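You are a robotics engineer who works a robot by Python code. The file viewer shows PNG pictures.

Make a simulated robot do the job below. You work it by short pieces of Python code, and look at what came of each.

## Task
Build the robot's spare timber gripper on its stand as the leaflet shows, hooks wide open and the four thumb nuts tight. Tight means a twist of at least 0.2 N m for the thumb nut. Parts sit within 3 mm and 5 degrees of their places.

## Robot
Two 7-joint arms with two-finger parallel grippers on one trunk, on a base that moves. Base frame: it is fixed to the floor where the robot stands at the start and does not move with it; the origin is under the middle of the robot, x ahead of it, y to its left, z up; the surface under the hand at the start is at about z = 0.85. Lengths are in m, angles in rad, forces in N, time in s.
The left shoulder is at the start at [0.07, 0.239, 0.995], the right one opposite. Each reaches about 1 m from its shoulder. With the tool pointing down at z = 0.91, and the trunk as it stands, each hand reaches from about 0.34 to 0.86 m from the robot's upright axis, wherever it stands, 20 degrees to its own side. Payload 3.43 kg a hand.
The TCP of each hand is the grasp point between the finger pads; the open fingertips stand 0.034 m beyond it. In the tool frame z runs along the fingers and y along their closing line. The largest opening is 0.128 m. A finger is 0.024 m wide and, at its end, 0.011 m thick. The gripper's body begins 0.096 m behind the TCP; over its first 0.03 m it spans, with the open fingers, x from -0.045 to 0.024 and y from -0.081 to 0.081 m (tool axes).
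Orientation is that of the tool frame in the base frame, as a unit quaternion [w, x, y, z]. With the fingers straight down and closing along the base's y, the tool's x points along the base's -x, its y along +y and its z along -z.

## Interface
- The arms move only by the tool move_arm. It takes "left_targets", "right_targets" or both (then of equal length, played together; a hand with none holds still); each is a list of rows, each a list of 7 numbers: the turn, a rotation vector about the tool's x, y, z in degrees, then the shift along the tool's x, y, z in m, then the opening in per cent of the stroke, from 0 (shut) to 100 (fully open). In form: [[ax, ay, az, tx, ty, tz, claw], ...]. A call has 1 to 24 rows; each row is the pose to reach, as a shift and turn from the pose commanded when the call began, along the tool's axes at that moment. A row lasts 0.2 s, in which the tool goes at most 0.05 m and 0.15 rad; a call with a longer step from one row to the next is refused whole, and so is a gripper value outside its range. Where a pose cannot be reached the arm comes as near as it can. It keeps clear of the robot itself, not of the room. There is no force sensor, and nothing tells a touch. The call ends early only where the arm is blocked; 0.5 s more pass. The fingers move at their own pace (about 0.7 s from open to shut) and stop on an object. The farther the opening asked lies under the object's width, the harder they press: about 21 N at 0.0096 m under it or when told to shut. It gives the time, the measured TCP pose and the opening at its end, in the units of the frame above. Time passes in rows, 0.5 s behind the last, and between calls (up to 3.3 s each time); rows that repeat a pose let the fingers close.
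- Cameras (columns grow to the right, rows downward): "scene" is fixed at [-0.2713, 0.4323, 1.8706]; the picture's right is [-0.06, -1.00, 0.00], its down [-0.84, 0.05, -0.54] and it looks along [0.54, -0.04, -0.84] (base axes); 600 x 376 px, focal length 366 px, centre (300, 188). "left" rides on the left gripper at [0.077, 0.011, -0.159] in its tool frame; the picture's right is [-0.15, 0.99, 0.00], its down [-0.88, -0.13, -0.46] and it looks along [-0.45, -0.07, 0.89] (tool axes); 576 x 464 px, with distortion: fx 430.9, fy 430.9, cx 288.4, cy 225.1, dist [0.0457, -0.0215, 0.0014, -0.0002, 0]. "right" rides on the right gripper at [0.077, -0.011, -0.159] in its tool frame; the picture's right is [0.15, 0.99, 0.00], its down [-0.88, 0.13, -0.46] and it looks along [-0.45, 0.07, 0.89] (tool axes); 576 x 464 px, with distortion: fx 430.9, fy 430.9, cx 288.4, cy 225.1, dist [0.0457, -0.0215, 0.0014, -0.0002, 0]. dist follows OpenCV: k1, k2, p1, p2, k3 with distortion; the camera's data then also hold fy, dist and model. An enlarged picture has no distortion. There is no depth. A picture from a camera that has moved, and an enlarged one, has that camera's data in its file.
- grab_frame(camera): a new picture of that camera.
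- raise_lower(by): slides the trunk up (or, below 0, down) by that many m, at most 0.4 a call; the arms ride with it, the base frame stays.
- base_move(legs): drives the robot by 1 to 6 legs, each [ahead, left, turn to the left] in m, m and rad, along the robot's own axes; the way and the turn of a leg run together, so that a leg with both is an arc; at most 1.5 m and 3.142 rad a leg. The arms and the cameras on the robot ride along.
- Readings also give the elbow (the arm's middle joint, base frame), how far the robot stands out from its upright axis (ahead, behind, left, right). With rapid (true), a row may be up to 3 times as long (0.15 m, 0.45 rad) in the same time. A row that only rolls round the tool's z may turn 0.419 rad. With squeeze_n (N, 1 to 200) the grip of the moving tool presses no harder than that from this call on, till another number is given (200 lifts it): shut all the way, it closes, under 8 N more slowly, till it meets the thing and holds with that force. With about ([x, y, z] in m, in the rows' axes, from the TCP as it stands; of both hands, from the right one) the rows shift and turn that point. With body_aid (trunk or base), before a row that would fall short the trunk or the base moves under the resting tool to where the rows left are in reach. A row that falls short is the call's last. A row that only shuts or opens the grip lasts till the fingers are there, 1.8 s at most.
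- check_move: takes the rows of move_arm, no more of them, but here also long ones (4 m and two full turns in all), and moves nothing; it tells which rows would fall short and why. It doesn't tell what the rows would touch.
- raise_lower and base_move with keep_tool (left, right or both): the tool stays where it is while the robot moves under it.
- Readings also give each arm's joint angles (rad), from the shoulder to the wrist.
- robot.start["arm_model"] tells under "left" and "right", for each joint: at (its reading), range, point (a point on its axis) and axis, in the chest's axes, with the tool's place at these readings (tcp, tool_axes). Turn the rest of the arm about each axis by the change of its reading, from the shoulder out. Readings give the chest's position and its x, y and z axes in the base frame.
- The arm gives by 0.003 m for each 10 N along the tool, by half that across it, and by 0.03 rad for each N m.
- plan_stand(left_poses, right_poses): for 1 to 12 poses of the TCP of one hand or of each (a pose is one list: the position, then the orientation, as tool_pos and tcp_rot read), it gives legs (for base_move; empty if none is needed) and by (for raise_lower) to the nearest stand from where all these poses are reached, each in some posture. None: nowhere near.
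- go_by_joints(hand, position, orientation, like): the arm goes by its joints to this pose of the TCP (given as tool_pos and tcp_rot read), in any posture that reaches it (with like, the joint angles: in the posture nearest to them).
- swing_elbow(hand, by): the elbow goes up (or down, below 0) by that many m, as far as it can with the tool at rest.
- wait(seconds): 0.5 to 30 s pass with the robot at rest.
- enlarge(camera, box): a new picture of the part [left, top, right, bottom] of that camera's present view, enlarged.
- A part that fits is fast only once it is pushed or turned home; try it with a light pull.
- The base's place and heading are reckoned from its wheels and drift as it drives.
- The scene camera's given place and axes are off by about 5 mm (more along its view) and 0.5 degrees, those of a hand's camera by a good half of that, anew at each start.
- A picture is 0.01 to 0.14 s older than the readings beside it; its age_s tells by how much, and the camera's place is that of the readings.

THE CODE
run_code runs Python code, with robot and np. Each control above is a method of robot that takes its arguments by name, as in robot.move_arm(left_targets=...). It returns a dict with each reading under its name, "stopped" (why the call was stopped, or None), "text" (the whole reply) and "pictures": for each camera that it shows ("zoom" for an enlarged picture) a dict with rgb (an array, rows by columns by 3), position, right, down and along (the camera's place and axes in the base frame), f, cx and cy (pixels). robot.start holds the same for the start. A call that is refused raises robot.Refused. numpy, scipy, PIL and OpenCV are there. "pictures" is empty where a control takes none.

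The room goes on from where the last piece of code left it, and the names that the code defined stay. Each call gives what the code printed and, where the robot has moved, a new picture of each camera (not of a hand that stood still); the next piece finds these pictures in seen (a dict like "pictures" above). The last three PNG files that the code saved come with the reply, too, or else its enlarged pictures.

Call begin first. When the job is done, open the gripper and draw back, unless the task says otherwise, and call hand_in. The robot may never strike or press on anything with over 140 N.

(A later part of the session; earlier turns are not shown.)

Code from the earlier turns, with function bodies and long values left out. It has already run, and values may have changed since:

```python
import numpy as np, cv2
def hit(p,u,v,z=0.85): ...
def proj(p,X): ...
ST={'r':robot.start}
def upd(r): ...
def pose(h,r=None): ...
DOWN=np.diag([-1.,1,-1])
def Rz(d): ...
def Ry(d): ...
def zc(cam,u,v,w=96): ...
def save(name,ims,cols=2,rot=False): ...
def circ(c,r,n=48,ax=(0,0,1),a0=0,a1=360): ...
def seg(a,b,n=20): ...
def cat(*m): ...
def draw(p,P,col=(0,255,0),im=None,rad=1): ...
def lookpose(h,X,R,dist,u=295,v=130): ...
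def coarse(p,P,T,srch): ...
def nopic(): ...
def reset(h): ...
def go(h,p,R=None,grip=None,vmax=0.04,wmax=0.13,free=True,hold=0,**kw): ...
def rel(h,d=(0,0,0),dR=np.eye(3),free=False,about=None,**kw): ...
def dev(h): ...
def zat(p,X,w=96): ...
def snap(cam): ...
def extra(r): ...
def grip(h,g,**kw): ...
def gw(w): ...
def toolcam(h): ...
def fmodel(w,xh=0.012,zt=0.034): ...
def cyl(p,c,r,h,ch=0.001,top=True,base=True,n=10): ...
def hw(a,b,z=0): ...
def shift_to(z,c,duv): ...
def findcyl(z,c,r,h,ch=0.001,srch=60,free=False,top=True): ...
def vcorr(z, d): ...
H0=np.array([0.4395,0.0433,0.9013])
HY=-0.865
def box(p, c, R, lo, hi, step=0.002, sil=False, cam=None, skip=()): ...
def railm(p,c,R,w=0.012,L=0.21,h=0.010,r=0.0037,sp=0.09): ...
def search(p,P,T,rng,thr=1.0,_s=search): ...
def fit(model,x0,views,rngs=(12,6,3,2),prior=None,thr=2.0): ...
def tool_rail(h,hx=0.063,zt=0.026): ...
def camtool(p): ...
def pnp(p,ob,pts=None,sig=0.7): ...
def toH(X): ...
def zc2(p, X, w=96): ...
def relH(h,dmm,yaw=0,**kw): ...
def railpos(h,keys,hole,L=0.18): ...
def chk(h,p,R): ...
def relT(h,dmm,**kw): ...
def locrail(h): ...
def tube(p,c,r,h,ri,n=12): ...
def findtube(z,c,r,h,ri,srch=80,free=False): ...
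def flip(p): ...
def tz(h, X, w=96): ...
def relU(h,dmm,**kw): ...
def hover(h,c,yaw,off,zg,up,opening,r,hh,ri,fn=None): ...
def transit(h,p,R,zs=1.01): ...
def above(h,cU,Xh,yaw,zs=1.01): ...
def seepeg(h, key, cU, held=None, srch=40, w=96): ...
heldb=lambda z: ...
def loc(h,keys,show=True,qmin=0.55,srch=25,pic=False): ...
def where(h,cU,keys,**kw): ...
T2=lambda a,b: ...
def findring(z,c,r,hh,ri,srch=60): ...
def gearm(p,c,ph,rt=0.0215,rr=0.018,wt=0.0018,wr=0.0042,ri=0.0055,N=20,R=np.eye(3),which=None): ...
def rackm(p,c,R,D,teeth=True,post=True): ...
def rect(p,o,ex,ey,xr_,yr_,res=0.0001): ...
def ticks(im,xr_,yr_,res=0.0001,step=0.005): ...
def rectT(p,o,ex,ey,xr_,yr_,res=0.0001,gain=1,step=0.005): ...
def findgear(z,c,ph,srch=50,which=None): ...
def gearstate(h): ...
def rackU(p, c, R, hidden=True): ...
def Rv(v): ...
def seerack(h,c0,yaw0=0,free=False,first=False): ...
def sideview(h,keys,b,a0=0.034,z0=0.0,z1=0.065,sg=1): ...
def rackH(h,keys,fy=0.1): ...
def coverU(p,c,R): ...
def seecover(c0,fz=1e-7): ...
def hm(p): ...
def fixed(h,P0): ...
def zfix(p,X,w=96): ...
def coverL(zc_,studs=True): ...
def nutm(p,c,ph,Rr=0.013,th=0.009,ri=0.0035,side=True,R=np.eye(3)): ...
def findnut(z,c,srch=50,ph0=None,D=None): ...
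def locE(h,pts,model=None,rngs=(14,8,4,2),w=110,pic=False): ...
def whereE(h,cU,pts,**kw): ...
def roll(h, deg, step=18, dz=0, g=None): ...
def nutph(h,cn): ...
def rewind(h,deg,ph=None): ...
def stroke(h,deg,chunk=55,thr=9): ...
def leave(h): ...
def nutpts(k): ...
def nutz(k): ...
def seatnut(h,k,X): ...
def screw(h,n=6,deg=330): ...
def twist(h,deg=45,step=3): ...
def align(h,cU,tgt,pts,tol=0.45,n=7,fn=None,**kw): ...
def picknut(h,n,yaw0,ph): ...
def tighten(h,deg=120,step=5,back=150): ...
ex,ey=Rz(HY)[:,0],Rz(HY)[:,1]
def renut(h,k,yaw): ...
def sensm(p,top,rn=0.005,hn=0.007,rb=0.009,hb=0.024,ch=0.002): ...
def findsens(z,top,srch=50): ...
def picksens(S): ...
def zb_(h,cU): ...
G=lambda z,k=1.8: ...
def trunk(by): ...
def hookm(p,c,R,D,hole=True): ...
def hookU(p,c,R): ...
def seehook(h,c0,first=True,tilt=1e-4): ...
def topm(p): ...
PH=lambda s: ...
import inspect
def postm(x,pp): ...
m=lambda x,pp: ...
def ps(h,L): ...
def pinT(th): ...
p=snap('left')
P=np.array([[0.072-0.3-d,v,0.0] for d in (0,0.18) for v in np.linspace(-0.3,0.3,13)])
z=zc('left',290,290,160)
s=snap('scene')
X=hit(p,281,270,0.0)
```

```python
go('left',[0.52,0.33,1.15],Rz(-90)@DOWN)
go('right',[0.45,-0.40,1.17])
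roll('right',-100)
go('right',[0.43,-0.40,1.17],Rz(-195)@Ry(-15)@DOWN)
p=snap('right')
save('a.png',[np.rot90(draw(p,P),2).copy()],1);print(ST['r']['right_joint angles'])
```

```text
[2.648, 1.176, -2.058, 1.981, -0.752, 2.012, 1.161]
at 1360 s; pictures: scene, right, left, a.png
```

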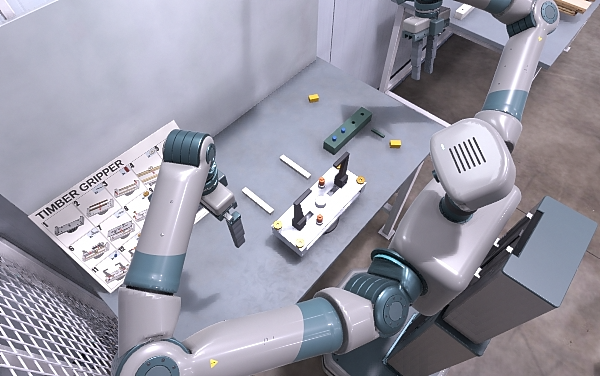

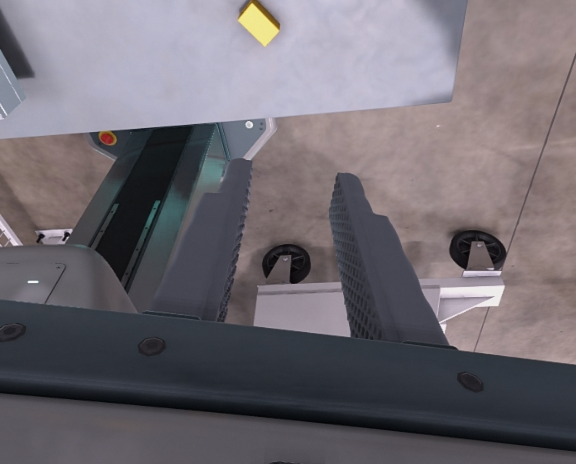

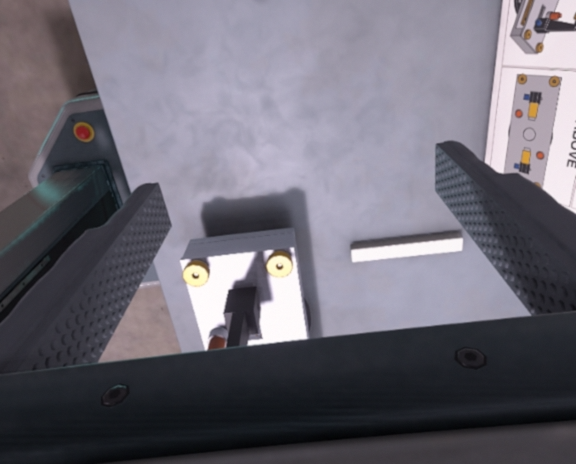

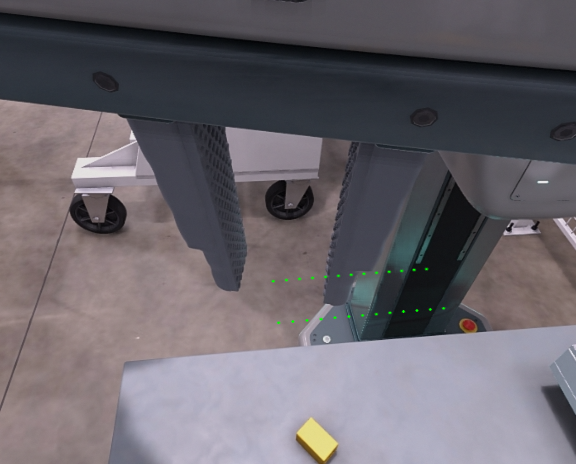

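```python
go('right',[0.60,-0.30,1.15],Rz(-180)@DOWN)
r=upd(robot.base_move(legs=[[-0.16,0,0]]));print(r['stopped'],extra(r),r['robot x, y, heading'],r['stands out'])
for h in ('left','right'): reset(h)
go('right',[0.44,-0.25,1.15],Rz(-180)@DOWN)
roll('right',180)
go('right',hw(-0.03,0,0.25),Rz(HY)@DOWN,hold=1)
print(ST['r']['right_joint angles'])
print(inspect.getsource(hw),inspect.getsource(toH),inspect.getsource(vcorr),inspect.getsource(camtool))
```

```text
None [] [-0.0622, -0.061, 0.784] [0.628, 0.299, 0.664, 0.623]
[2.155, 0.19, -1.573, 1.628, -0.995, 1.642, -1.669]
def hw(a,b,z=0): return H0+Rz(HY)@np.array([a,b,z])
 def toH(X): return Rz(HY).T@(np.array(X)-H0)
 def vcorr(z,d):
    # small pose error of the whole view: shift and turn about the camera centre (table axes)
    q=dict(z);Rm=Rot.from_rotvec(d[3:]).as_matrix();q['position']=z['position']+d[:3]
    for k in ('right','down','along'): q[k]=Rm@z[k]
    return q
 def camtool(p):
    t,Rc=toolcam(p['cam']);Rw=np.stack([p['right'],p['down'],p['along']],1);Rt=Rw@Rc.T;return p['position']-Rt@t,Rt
at 1370 s; pictures: scene, right, left
```

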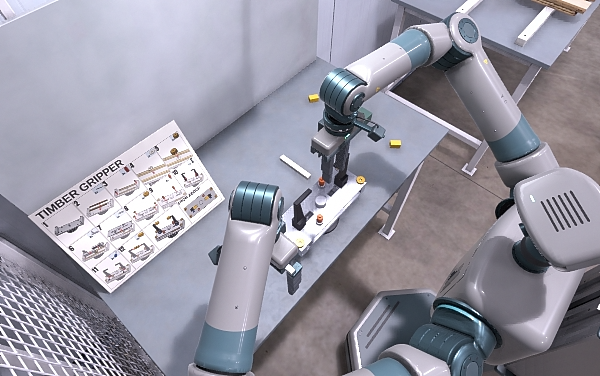

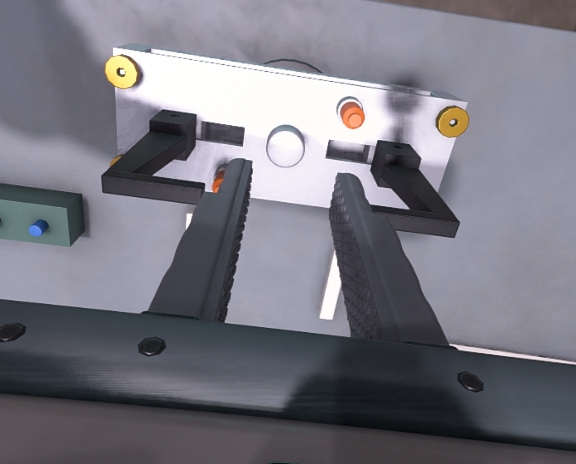

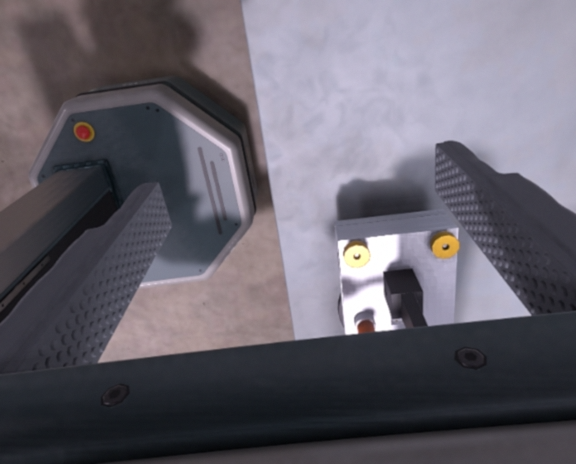

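```python
def register(hs,pts,rngs=(40,20,10,5,3,2)):
    global H0,HY,ex,ey
    ZS=[]
    for h in hs:
        p=snap(h)
        for X in pts:
            X=hw(*X);u,v=proj(p,X)[0]
            if 10<u<566 and 5<v<320: ZS.append(zat(p,X,130))
    P0,T0=topm(None)
    mm=lambda x,pp:((P0-H0)@Rz(x[3]).T+H0+x[:3],T0@Rz(x[3]).T)
    x,q=fit(mm,np.zeros(4),ZS,rngs=rngs,prior=[1,1,0.001,100]);print(len(ZS),x[:3]*1e3,x[3],q)
    return x,[draw(z,mm(x,z)[0]) for z in ZS]
PA=[(-0.058,0.105,0.034),(-0.058,-0.105,0.034),(0,0.15,0.034),(0,-0.15,0.034),(0.058,0.0,0.034),(-0.058,0,0.034),(0.058,0.11,0.034)]
xl,ims=register(['left'],PA)
xr,ims=register(['right'],PA)
save('a.png',ims,4)
```

```text
3 [2.5197 0.5983 1.4898] -0.17967794033960724 (0.19, 0.93)
7 [ 0.8986 -0.654  -1.0306] -0.06253538945104481 (0.08, 0.67)
at 1370 s; pictures: none, as the robot has not moved
```

```python
H0=H0+np.array([0.0012,-0.0003,0]);HY-=0.08;ex=Rz(HY)@[1,0,0];ey=Rz(HY)@[0,1,0]
go('left',[0.47,0.36,1.15],Rz(-90)@DOWN)
TH=55
o,d=pinT(TH);RP=Rz(HY)@Ry(-(90-TH))@DOWN
go('right',hw(-0.12,-0.0945,0.20),RP)
go('right',hw(-0.075,-0.0945,0.0545)-RP@o,RP,vmax=0.025,hold=1)
print(ST['r']['right_joint angles'],dev('right'))
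p=snap('right');z=zat(p,hw(-0.015,-0.0945,0.0545),96)
save('a.png',[G(z)],1)
```

```text
NOTE ['right hand out of reach, approached as far as the arm can: row 3 (row 3: joint 4 at its end (1 is at the shoulder); short by 0.018 m and 0.0 rad)']
dev [-10.3   2.5  82.8] [ 4.4  0.3 -4.6]
Traceback (most recent call last):
  File "code168", line 6, in <module>
    go('right',hw(-0.075,-0.0945,0.0545)-RP@o,RP,vmax=0.025,hold=1)
    ~~^^^^^^^^^^^^^^^^^^^^^^^^^^^^^^^^^^^^^^^^^^^^^^^^^^^^^^^^^^^^^
  File "code18", line 29, in go
    return play(h,P,None if grip is None else [grip]*len(P),free,**kw)
  File "code20", line 14, in play
    print('dev',a,b);reset(h);raise Stop(str(r['stopped']))
                              ^^^^^^^^^^^^^^^^^^^^^^^^^^^^^
Stop: None
at 1375 s; pictures: scene, right, left
```

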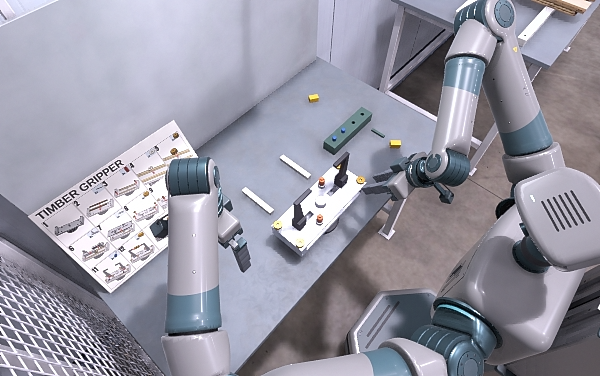

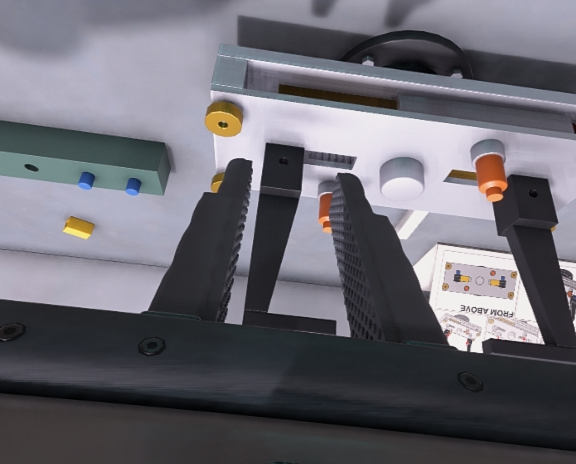

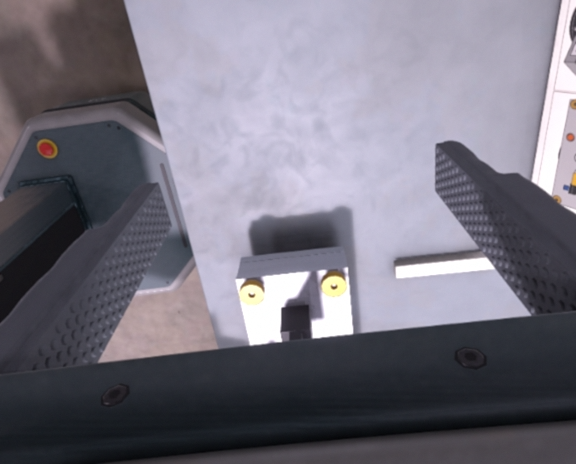

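```python
r=upd(robot.base_move(legs=[[-0.08,0,0]],keep_tool='both'));print(r['stopped'],extra(r),r['robot x, y, heading'],r['stands out'])
r=upd(robot.raise_lower(by=-0.10,keep_tool='both'));print(r['stopped'],extra(r),r['stands out'])
for h in ('left','right'): reset(h)
print(pose('right')[0],pose('left')[0],r['right_joint angles'])
TH=60
o,d=pinT(TH);RP=Rz(HY)@Ry(-(90-TH))@DOWN
go('right',hw(-0.075,-0.0945,0.10)-RP@o,RP,vmax=0.025,hold=1)
print(ST['r']['right_joint angles'],dev('right'))
xr,ims=register(['right'],PA)
save('a.png',ims,3)
```

```text
None [] [-0.1162, -0.1163, 0.786] [0.719, 0.299, 0.594, 0.441]
None [] [0.718, 0.299, 0.55, 0.448]
[ 0.3225 -0.0483  1.0566] [0.4692 0.3592 1.1508] [2.353, 0.417, -1.66, 2.196, -1.454, 1.473, -1.358]
[2.276, 0.419, -1.688, 2.173, -1.464, 1.456, -1.386] (array([ 0.5,  0.1, -0.3]), array([-0. , -2. , -3.4]))
5 [-1.6463 -0.9653 -1.7642] 0.17335825748926043 (0.06, 0.58)
at 1380 s; pictures: scene, right, a.png
```

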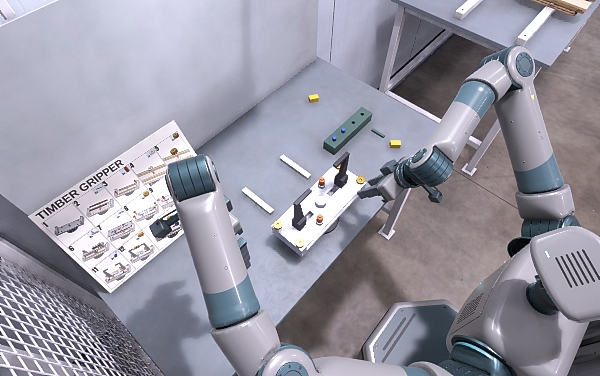

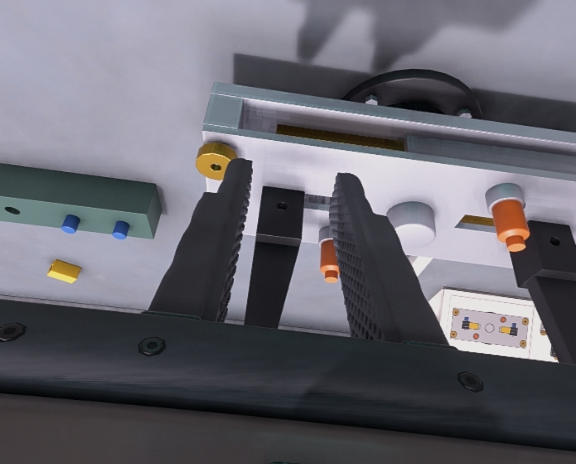

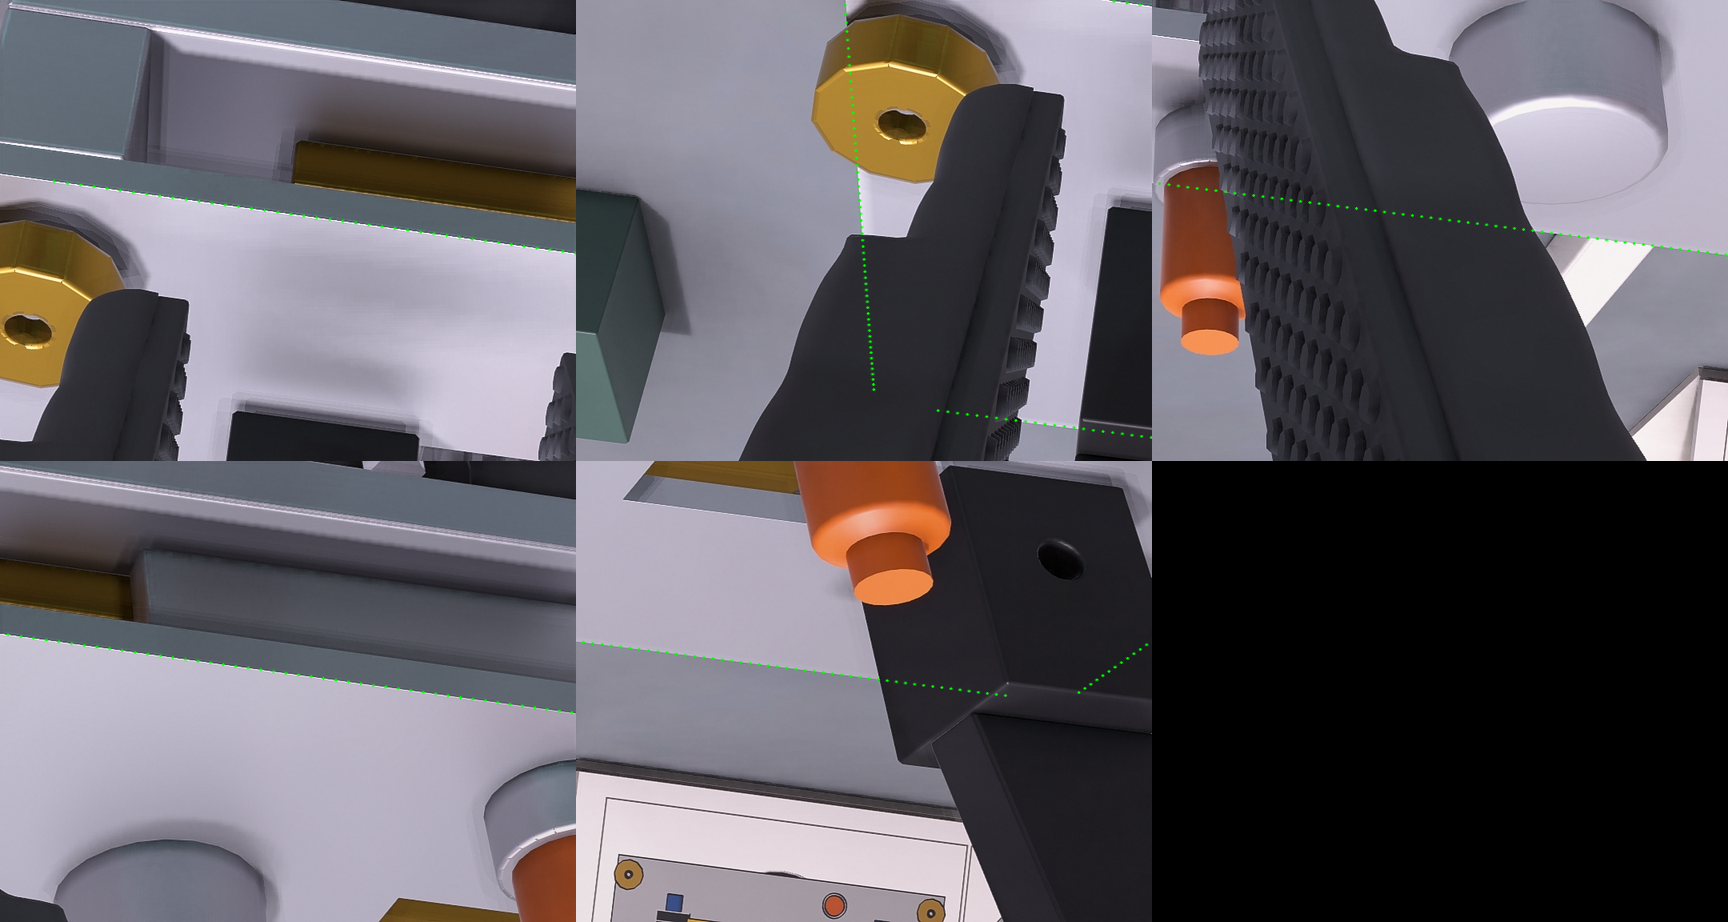

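```python
H0=H0+np.array([-0.0012,-0.0005,0]);HY+=0.1;ex=Rz(HY)@[1,0,0];ey=Rz(HY)@[0,1,0]
RL=Rz(HY)@Ry(-58)@DOWN
tc,Rc=toolcam('right')
pl=hw(-0.26,-0.0945,0.0545)-RL@tc;print(pl,toH(pl+RL@[0,0,0.034]))
chk('right',pl,RL)
```

```text
[ 0.3597 -0.038   0.9371] [-0.0498 -0.0817  0.0177]
every row is in reach
at 1380 s; pictures: scene
```

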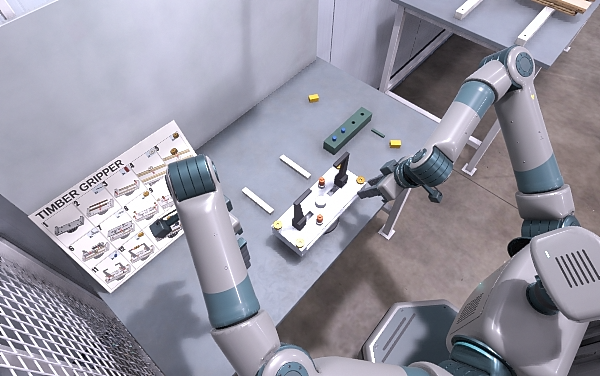

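```python
RL=Rz(HY)@Ry(-48)@DOWN
pl=hw(-0.085,-0.0945+0.011,0.052)-RL@[0,0,0.034]
print(toH(pl+RL@tc));chk('right',pl,RL)
go('right',hw(-0.09,-0.0945+0.011,0.09)-RL@[0,0,0.034],RL,vmax=0.02)
go('right',pl,RL,vmax=0.02,hold=1)
print(ST['r']['right_joint angles'],dev('right'))
p=snap('right');z=zat(p,hw(-0.015,-0.0945,0.0545),70)
im=np.clip((z['rgb'].astype(float)/90)**0.8*255,0,255).astype(np.uint8)
save('a.png',[im],1)
```

```text
[-0.2857 -0.0963  0.1247]
every row is in reach
[2.271, 0.304, -1.806, 2.428, -1.862, 1.501, -0.981] (array([-0.6, -1. , -0.5]), array([-0.8,  0.5, -1.2]))
at 1383 s; pictures: scene, right, a.png
```

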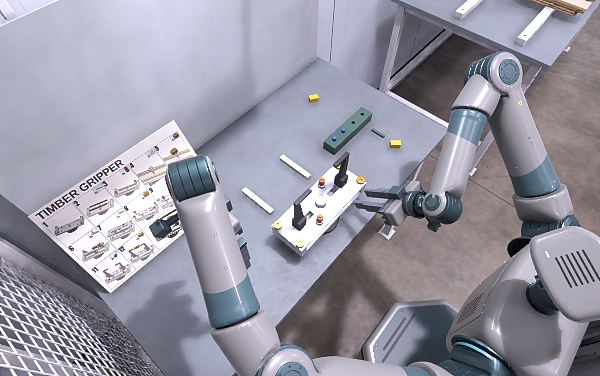

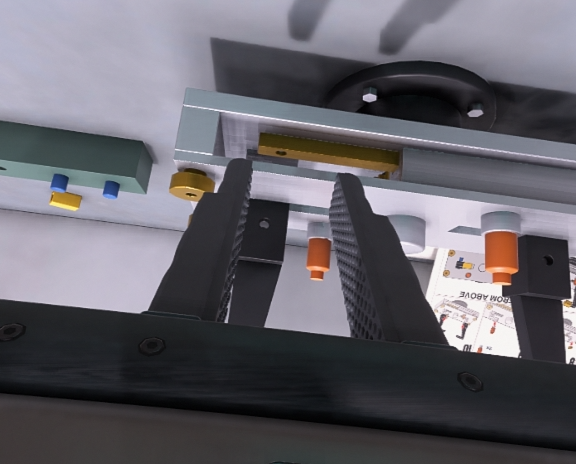

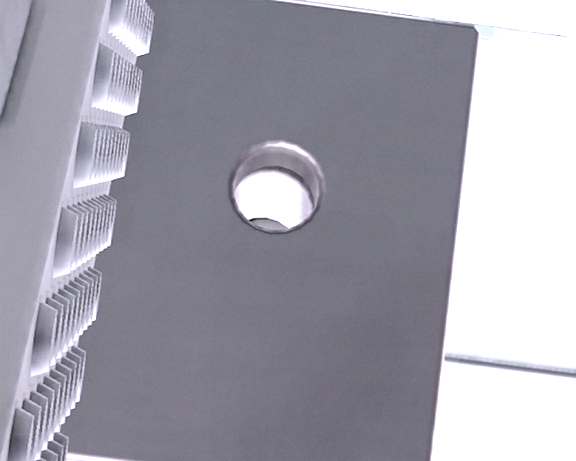

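```python
def holem(x,p,r=0.0038):
    return circ(hw(x[0],x[1],x[2]),r,40,ax=ex)
z=zat(p,hw(-0.015,-0.0945,0.0545),70)
def facem(x,p):
    c=lambda b,zz:hw(x[0],x[1]+b,x[2]+zz);s=0.0148
    return cat(seg(c(-s,0),c(s,0),20),seg(c(s,0),c(s,0.0396),20),seg(c(-s,0.0396),c(s,0.0396),20),circ(c(0,x[3]),x[4],40,ax=ex))
z=zat(p,hw(-0.015,-0.0945,0.0545),96)
d_,s_=coarse(z,*facem([-0.0146,-0.0945,0.0365,0.018,0.0038],z),40);print(d_)
x,q=fit(facem,[-0.0146,-0.0945,0.0365,0.018,0.0038],[z],rngs=(25,14,8,4,2),prior=[1e-7,1,1,1,1],thr=0.7);print(x*1e3,q)
save('b.png',[draw(z,facem(x,z)[0],im=G(z))],1)
rel('right',[0,0,0.12],free=True)
go('right',[0.42,-0.30,1.10],Rz(0)@DOWN)
HDG=50
roll('right',HDG-180)
RK=Rz(HDG)@Ry(-TH)@Rz(180)@DOWN
PIN=[np.array([0.5797,-0.2585,0.888]),np.array([0.5804,-0.2082,0.888])]
tp=PIN[0]+[0,0,0.05]-RK@o-RK[:,2]*0.0
chk('right',tp,RK);print(tp,ST['r']['right_joint angles'])
```

```text
[ -7 -15]
[-14.6    -95.5014  37.202   16.4387   3.9981] (0.29, 0.62)
every row is in reach
[ 0.5669 -0.2738  0.9664] [2.501, 0.646, -2.213, 1.482, -0.878, 1.655, -0.248]
at 1389 s; pictures: scene, right, b.png
```

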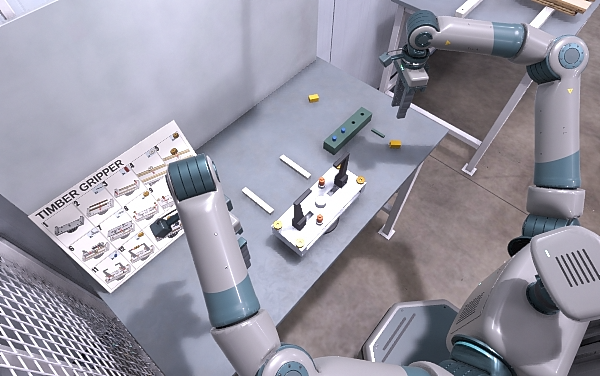

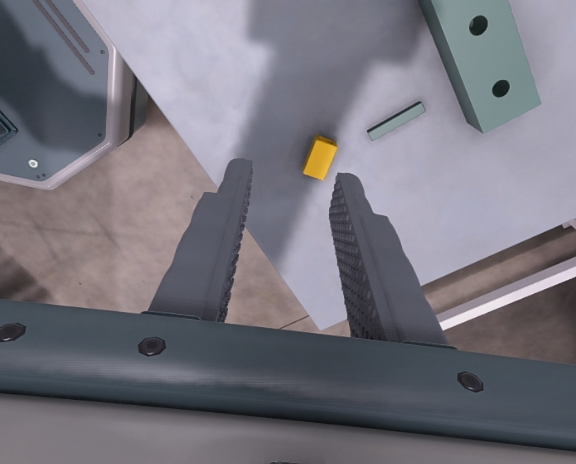

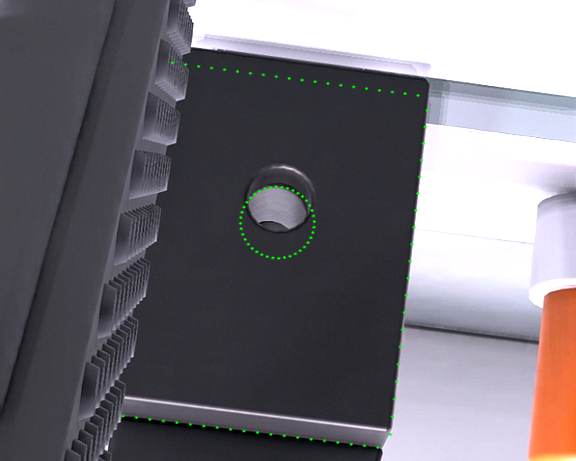

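```python
go('right',tp+[0,0,0.04],RK,grip=gw(0.03))
go('right',tp,RK,vmax=0.02,hold=1)
print(ST['r']['right_joint angles'],dev('right'))
p=snap('right');z=zat(p,PIN[0]+[0,0,0.008],96)
c,r_,h_,q=findcyl(z,PIN[0],0.007,0.0155,ch=0.001,free=True);print(c,r_,h_,q)
V1=z
save('a.png',[draw(z,cyl(z,c,r_,h_)[0])],1)
```

```text
[1.969, 1.03, -1.955, 1.66, -0.876, 0.543, -0.581] (array([ 0.3, -1.7, -1.3]), array([-0.1,  5. ,  1.5]))
[ 0.5802 -0.2607  0.888 ] 0.007018652013812773 0.014763575983883483 (0.22, 0.85)
at 1393 s; pictures: scene, right, a.png
```

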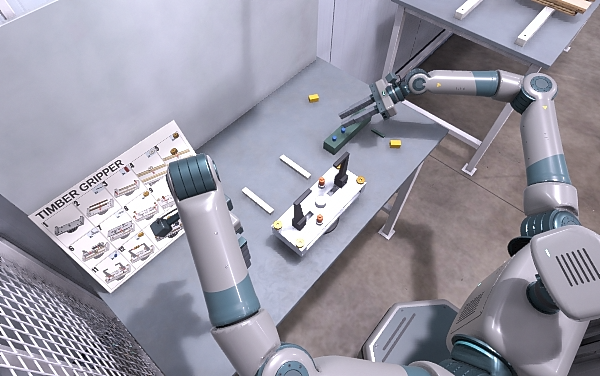

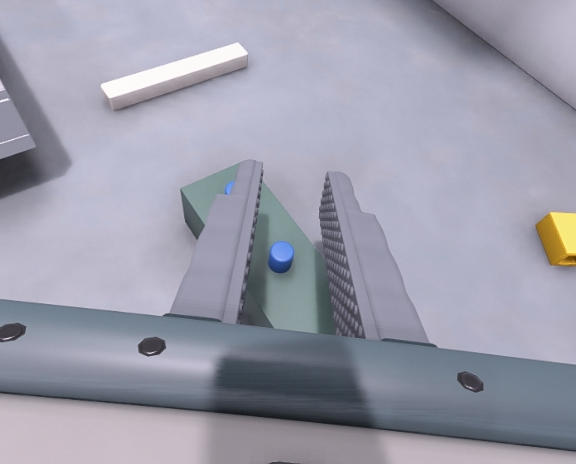

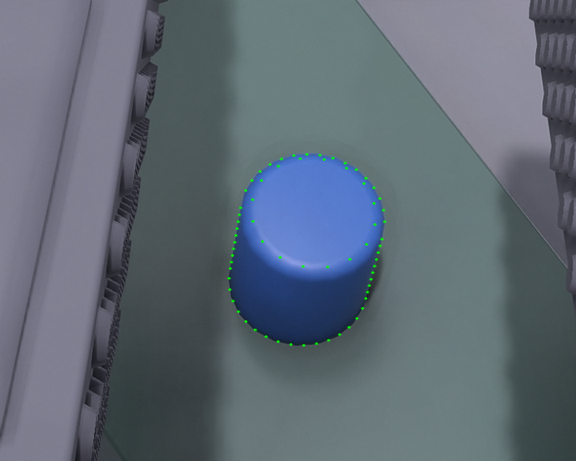

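```python
o=o+d*0.001
PIN[0]=c.copy()
go('right',PIN[0]+[0,0,0.02]-RK@o,RK,vmax=0.015,hold=1)
p=snap('right');z=zat(p,PIN[0]+[0,0,0.008],96)
c,r_,h_,q=findcyl(z,PIN[0],0.007,0.015,ch=0.001,free=True);print(c,r_,h_,q)
t,R=pose('right');e=c-(t+R@o);print('err',e*1e3)
rel('right',[e[0],e[1],-0.014],vmax=0.007,hold=1)
p=snap('right');z=zat(p,PIN[0]+[0,0,0.008],96)
c,r_,h_,q=findcyl(z,PIN[0],0.007,0.015,ch=0.001,free=True);print(c,r_,h_,q)
t,R=pose('right');e=c-(t+R@o);print('err',e*1e3,dev('right'))
Pf=t+fmodel(0.030)[0]@R.T
z2=zat(p,PIN[0]+[0,0,0.008],160)
save('a.png',[draw(z,cyl(z,c,r_,h_)[0]),draw(z2,Pf)],2)
```

```text
[ 0.5793 -0.2608  0.888 ] 0.00699800756985769 0.01482484598858373 (0.21, 0.84)
err [ -1.0913  -0.2669 -19.7701]
[ 0.5799 -0.2601  0.888 ] 0.0070223898992458796 0.015078943240184757 (0.23, 0.79)
err [ 0.8478  1.6483 -7.0337] (array([ 0.1, -0.8,  1.1]), array([ 0.7,  6.4, -0.7]))
at 1395 s; pictures: scene, right, a.png
```

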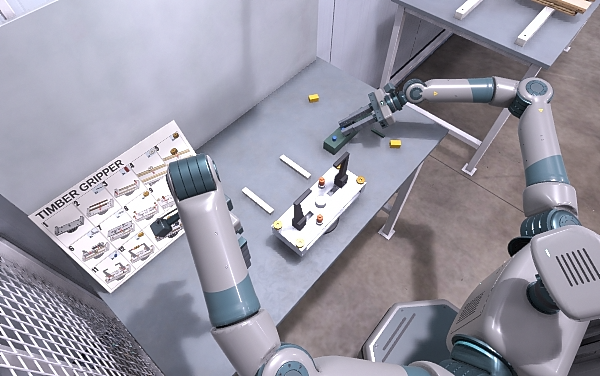

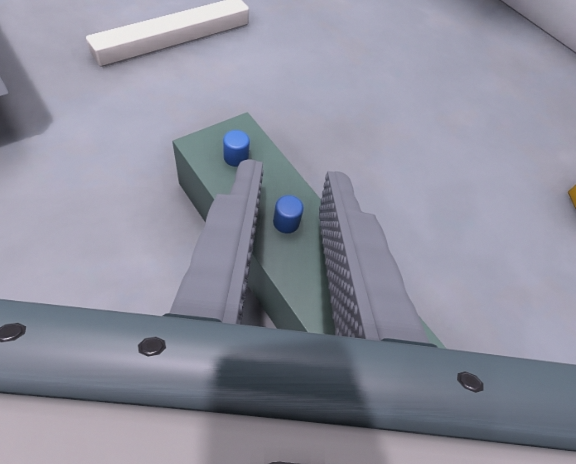

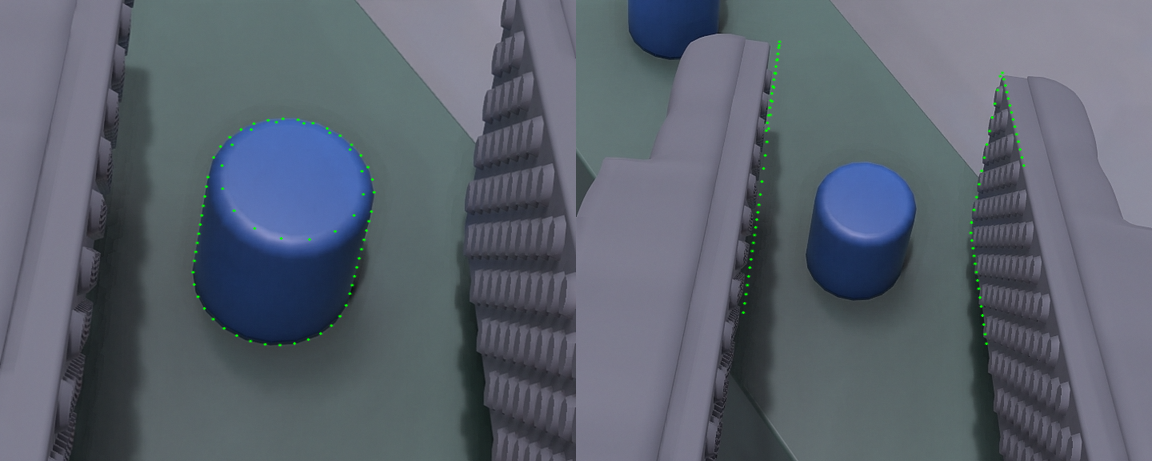

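```python
def pinerr(i):
    p=snap('right');z=zat(p,PIN[i]+[0,0,0.008],96)
    c,r_,h_,q=findcyl(z,PIN[i],0.007,0.015,ch=0.001,free=True)
    t,R=pose('right');e=c-(t+R@o);print('err',np.round(e*1e3,2),'side',round(e@R[:,1]*1e3,2),round(r_*1e3,2),round(h_*1e3,2),q,dev('right'));return e,R
rel('right',[e[0]*0.7,e[1]*0.7,-0.0062],vmax=0.004,hold=1)
e,R=pinerr(0)
if abs(e@R[:,1])>0.0005:
    rel('right',R[:,1]*(e@R[:,1])*0.8,hold=1);e,R=pinerr(0)
print(grip('right',gw(0.018)));e,R=pinerr(0)
```

```text
err [-0.82  0.13 -0.73] side -0.71 7.01 14.98 (0.31, 0.75) (array([ 1.1, -0.3,  1. ]), array([ 0.7,  6.4, -0.7]))
err [ 1.43 -0.54 -0.23] side 1.44 7.0 14.99 (0.29, 0.78) (array([0.4, 0.1, 0.5]), array([ 0.7,  6.4, -0.7]))
0.0177
err [ 1.68 -0.82 -0.26] side 1.82 6.99 14.96 (0.31, 0.81) (array([0.1, 0.2, 0.5]), array([1.5, 5.4, 2.4]))
at 1396 s; pictures: scene, right, 3039_zoom.png, 3042_zoom.png, 3045_zoom.png
```

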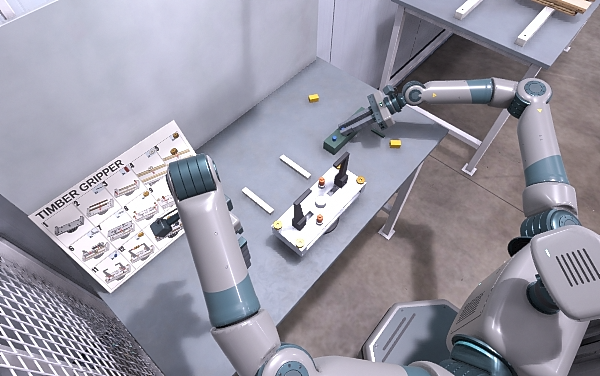

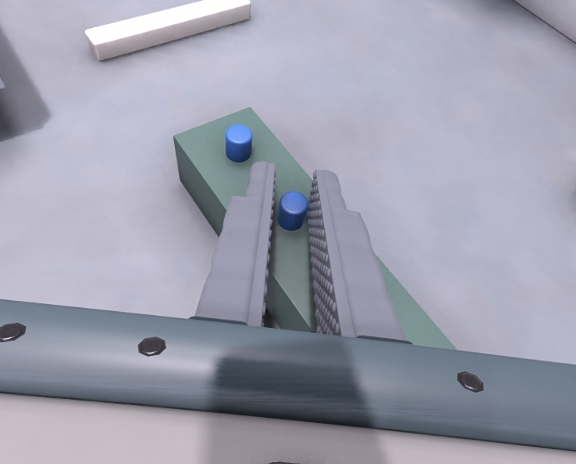

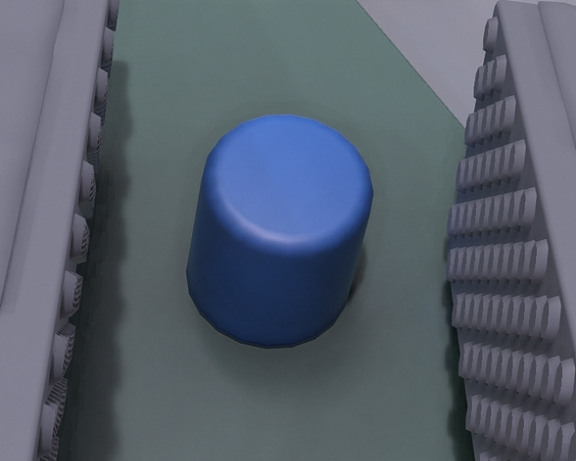

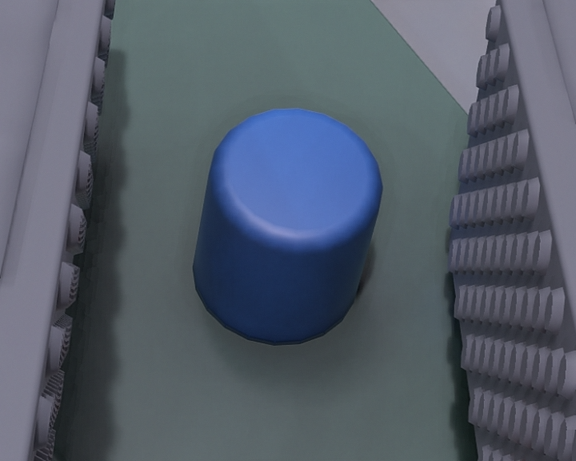

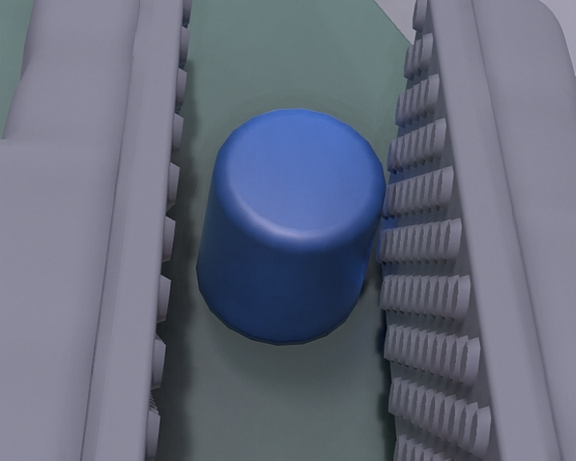

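```python
for k in range(5):
    s=e@R[:,1]
    if abs(s)<0.0006: break
    rel('right',R[:,1]*np.clip(s*0.5,-.0007,.0007),hold=1);e,R=pinerr(0)
print(grip('right',gw(0.013)));print(grip('right',0));e,R=pinerr(0)
nopic()
```

```text
err [ 1.69 -0.89 -0.3 ] side 1.87 6.99 14.96 (0.29, 0.79) (array([-0.4,  0.6,  0.5]), array([3.3, 4.5, 4.4]))
err [-0.36 -0.43 -0.21] side 0.0 6.98 14.96 (0.44, 0.79) (array([-0.4,  0.6,  0.5]), array([-1. ,  6.3, -1.4]))
0.0137
0.0126
err [ 0.87 -1.26 -0.49] side 1.48 7.08 14.83 (0.35, 0.46) (array([-0.8,  0.5,  0.7]), array([-0. ,  0.8,  1.5]))
at 1399 s; pictures: scene, right
```

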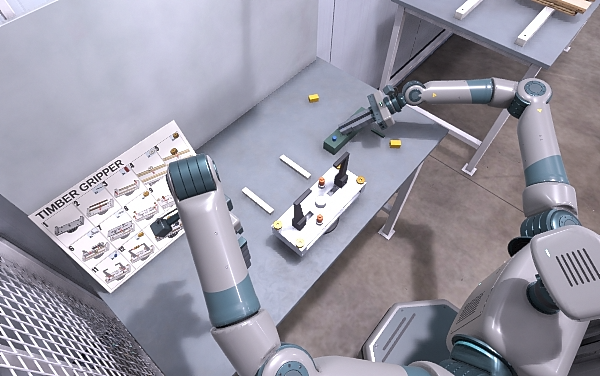

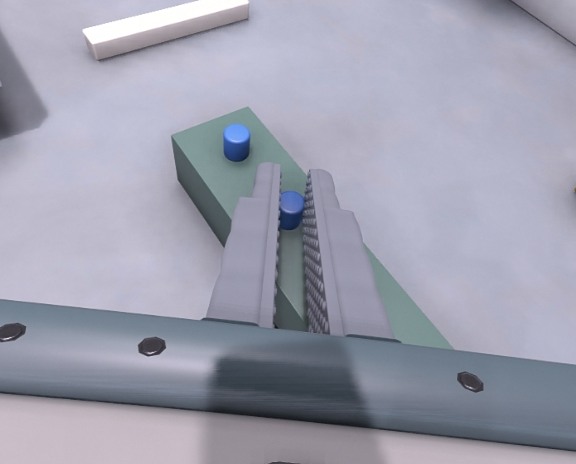

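```python
def pinerr(i):
    p=snap('right');z=zat(p,PIN[i]+[0,0,0.008],96)
    c,r_,h_,q=findcyl(z,PIN[i],0.007,0.015,ch=0.001,free=True)
    t,R=camtool(p);e=c-(t+R@o);print('err',np.round(e*1e3,2),'side',round(e@R[:,1]*1e3,2),round(r_*1e3,2),round(h_*1e3,2),q,dev('right'));return e,R
e,R=pinerr(0)
rel('right',[0,0,0.012],vmax=0.004);print(dev('right'))
rel('right',[0,0,0.05],vmax=0.008);print(dev('right'),ST['r']['right_grip_width'])
p=snap('right');t,R=camtool(p);z=zat(p,t+R@(o+d*0.01),110)
save('a.png',[z['rgb']],1)
```

```text
err [ 0.18  0.16 -0.  ] side 0.04 7.08 14.84 (0.41, 0.47) (array([-0.8,  0.5,  0.7]), array([-0. ,  0.8,  1.5]))
(array([ 0.7, -0.3, -0.1]), array([-2.9,  4.2,  3.5]))
(array([-1.1,  1. , -0.2]), array([-0.9,  3.6, -0.8])) 0.0126
at 1402 s; pictures: scene, right, a.png
```

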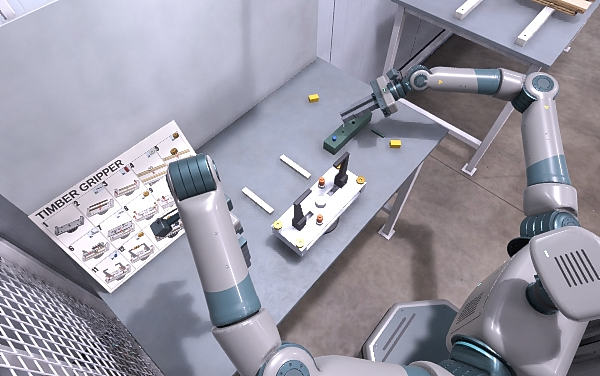

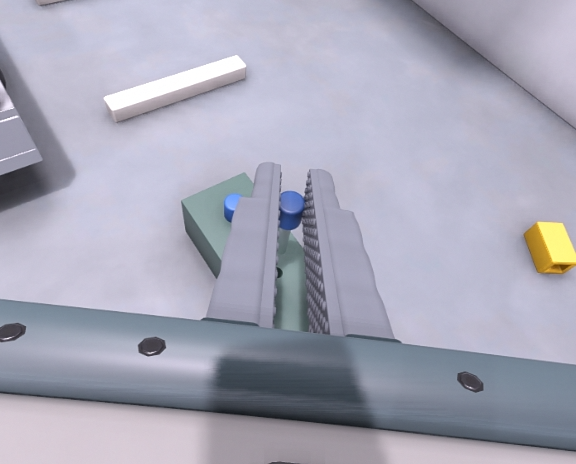

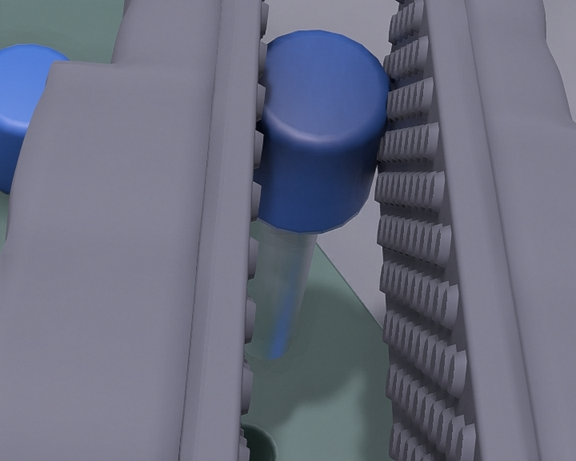

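```python
RP=Rz(HY)@Ry(-(90-TH))@DOWN
rel('right',[0,0,0.06],free=True)
go('right',[0.42,-0.28,1.13],Rz(HDG-180)@DOWN)
roll('right',180-HDG)
go('right',hw(-0.11,-0.15,0.24),Rz(HY)@DOWN)
go('right',hw(-0.11,0.0968,0.22),RP)
go('right',hw(-0.075,0.0968,0.075)-RP@o,RP,vmax=0.025,hold=1)
print(ST['r']['right_joint angles'],dev('right'),ST['r']['right_grip_width'])
R=Rz(HY-90)@Ry(-50)@DOWN
Xp=hw(-0.035,0.0968,0.055)
pl=lookpose('left',Xp,R,0.36,v=135);print(pl,pose('left')[0]);chk('left',pl,R)
```

```text
[2.442, -0.086, -1.894, 1.822, -1.3, 1.164, -1.339] (array([-0.2, -0. , -0.3]), array([ 0.6, -0.6,  1.9])) 0.0127
[0.4054 0.2953 1.064 ] [0.4709 0.3585 1.1502]
every row is in reach
at 1414 s; pictures: scene, right
```

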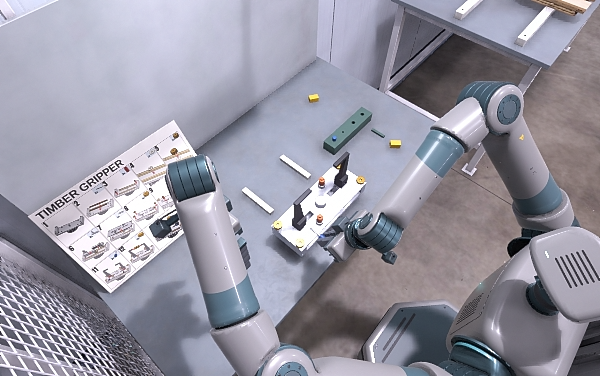

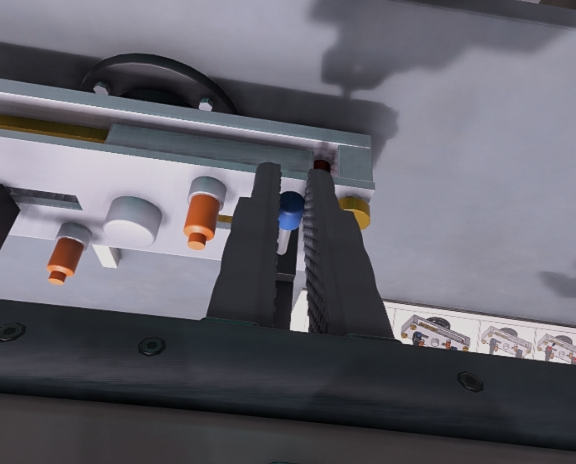

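```python
R=Rz(HY-90)@Ry(-58)@DOWN
pl=lookpose('left',Xp,R,0.34,v=135);print(pl);chk('left',pl,R)
go('left',pl,R,hold=1);print(ST['r']['stands out'])
pl_=snap('left');zl=zat(pl_,hw(-0.04,0.0968,0.062),130)
pr=snap('right');t,Rt=camtool(pr);zr=zat(pr,t+Rt@(o+d*0.02),96)
save('a.png',[G(zl),G(zr)],2)
```

```text
[0.4048 0.2896 1.0355]
every row is in reach
[0.655, 0.299, 0.687, 0.302]
at 1416 s; pictures: scene, left, a.png
```

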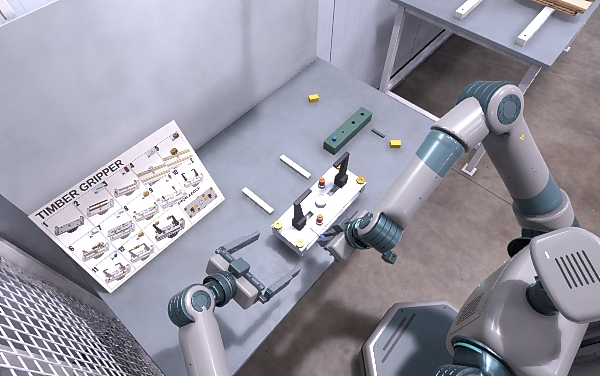

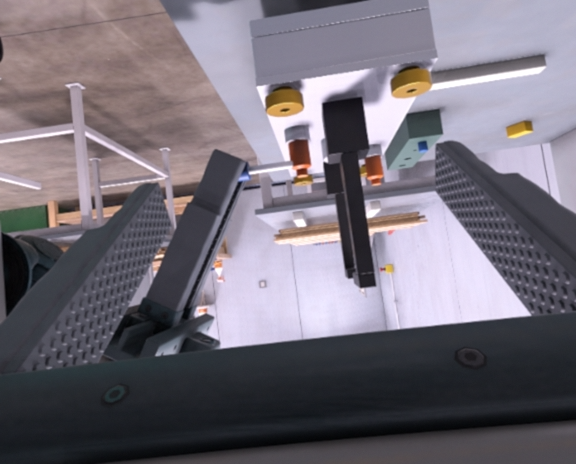

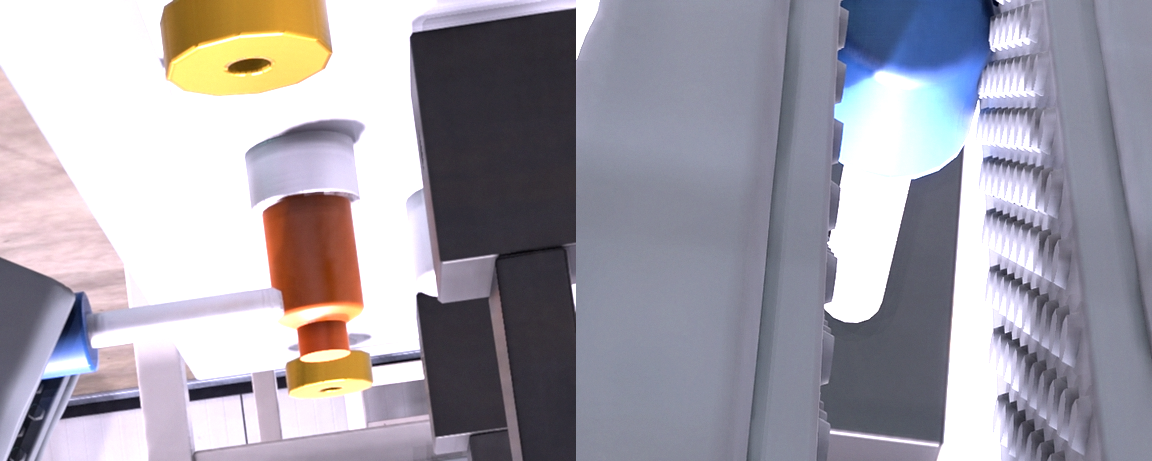

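```python
def sil(p,c,d,r,l0,l1,n=12):
    v=p['position']-c;v=v-d*(v@d);D=np.linalg.norm(v);v/=D;w=np.cross(d,v);b=np.arccos(r/D)
    return cat(*[seg(c+d*l0+r*(np.cos(b)*v+s*np.sin(b)*w),c+d*l1+r*(np.cos(b)*v+s*np.sin(b)*w),n) for s in (1,-1)])
def arc(p,c,d,r,near,n=14,span=80):
    v=p['position']-c;v=v-d*(v@d);v/=np.linalg.norm(v);v=v if near else -v;w=np.cross(d,v);a=np.radians(np.linspace(-span,span,n))[:,None]
    return c+r*(np.cos(a)*v+np.sin(a)*w),-np.sin(a)*v+np.cos(a)*w
def pinm(p,c,d,L,r=0.003,head=True):
    m=[sil(p,c,d,r,0.016 if p['cam']=='right' else 0.004,L-0.001)]
    fw=(p['position']-(c+d*L))@d>0
    m.append(arc(p,c+d*(L-0.0003),d,r-0.0001,not fw))
    if p['cam']=='right' and head: m+=[arc(p,c-d*0.0005,d,0.0069,True,span=55),arc(p,c-d*0.0145,d,0.0069,False,span=55)]
    return cat(*m)
zr=zat(pr,t+Rt@(o+d*0.008),110)
def mr(x,p):
    dd=Rv([0,x[3],x[4]])@d
    return pinm(p,t+Rt@(o+x[:3]),Rt@dd,x[5])
x,q=fit(mr,[0,0,0,0,0,0.032],[zr],rngs=(14,8,4,2),prior=[.0005,.0005,.0005,1e-4,1,1]);print('right',x*[1e3,1e3,1e3,1,1,1e3],q)
c=t+Rt@(o+x[:3]);print(toH(c)*1e3,Rz(HY).T@Rt@d)
zl=zat(pl_,c+ex*0.016,70)
def ml(y,p):
    dd=Rz(HY)@Ry(y[2])@[1,0,0];return pinm(p,c+ex*y[0]+[0,0,y[1]],dd,y[3])
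d_,s_=coarse(zl,*ml([0,0,0,.032],zl),30);c2=shift_to(zl,c,d_)
y,q=fit(ml,[0,0,0,x[5]],[zl],rngs=(25,14,8,4,2),prior=[1e-6,1,100,1]);print('left',y*[1e3,1e3,1,1e3],q)
save('a.png',[draw(zr,mr(x,zr)[0]),draw(zl,ml(y,zl)[0])],2)
```

```text
right [ 0.2345  0.1191 -0.8868 -0.     -0.2581 32.2318] (0.21, 0.77)
[-75.3416  97.1262  74.5397] [ 1.      0.0025 -0.0002]
left [-0.      0.4513  0.1876 33.0777] (0.33, 0.66)
at 1416 s; pictures: a.png
```

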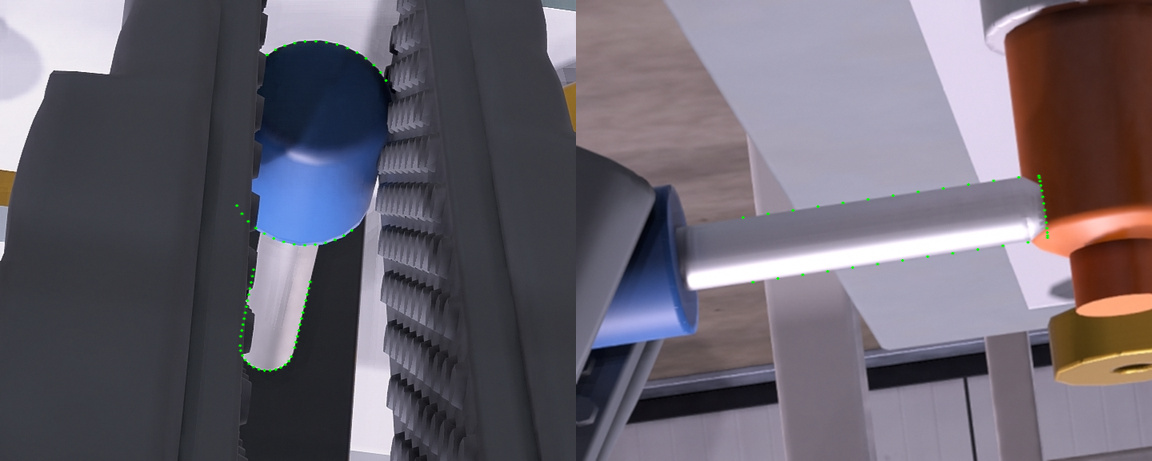

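```python
op=o+x[:3];op[2]=o[2]-0.0005;LP=0.0333
go('right',hw(-0.063,0.0968,0.0525)-RP@op,RP,vmax=0.012,hold=1)
print(dev('right'))
def Gk(z,k=110): return np.clip((z['rgb'].astype(float)/k)**0.8*255,0,255).astype(np.uint8)
pr=snap('right');t,Rt=camtool(pr);zr=zat(pr,hw(-0.0156,0.0968,0.052),70)
pl_=snap('left');zl=zat(pl_,hw(-0.028,0.0968,0.055),90)
print(toH(t+Rt@op)*1e3)
save('a.png',[Gk(zr),zl['rgb']],2)
```

```text
(array([-0.2,  1.1,  0.8]), array([ 0.6, -0.6,  1.9]))
[-62.0739  96.5981  51.1825]
at 1417 s; pictures: scene, right, a.png
```

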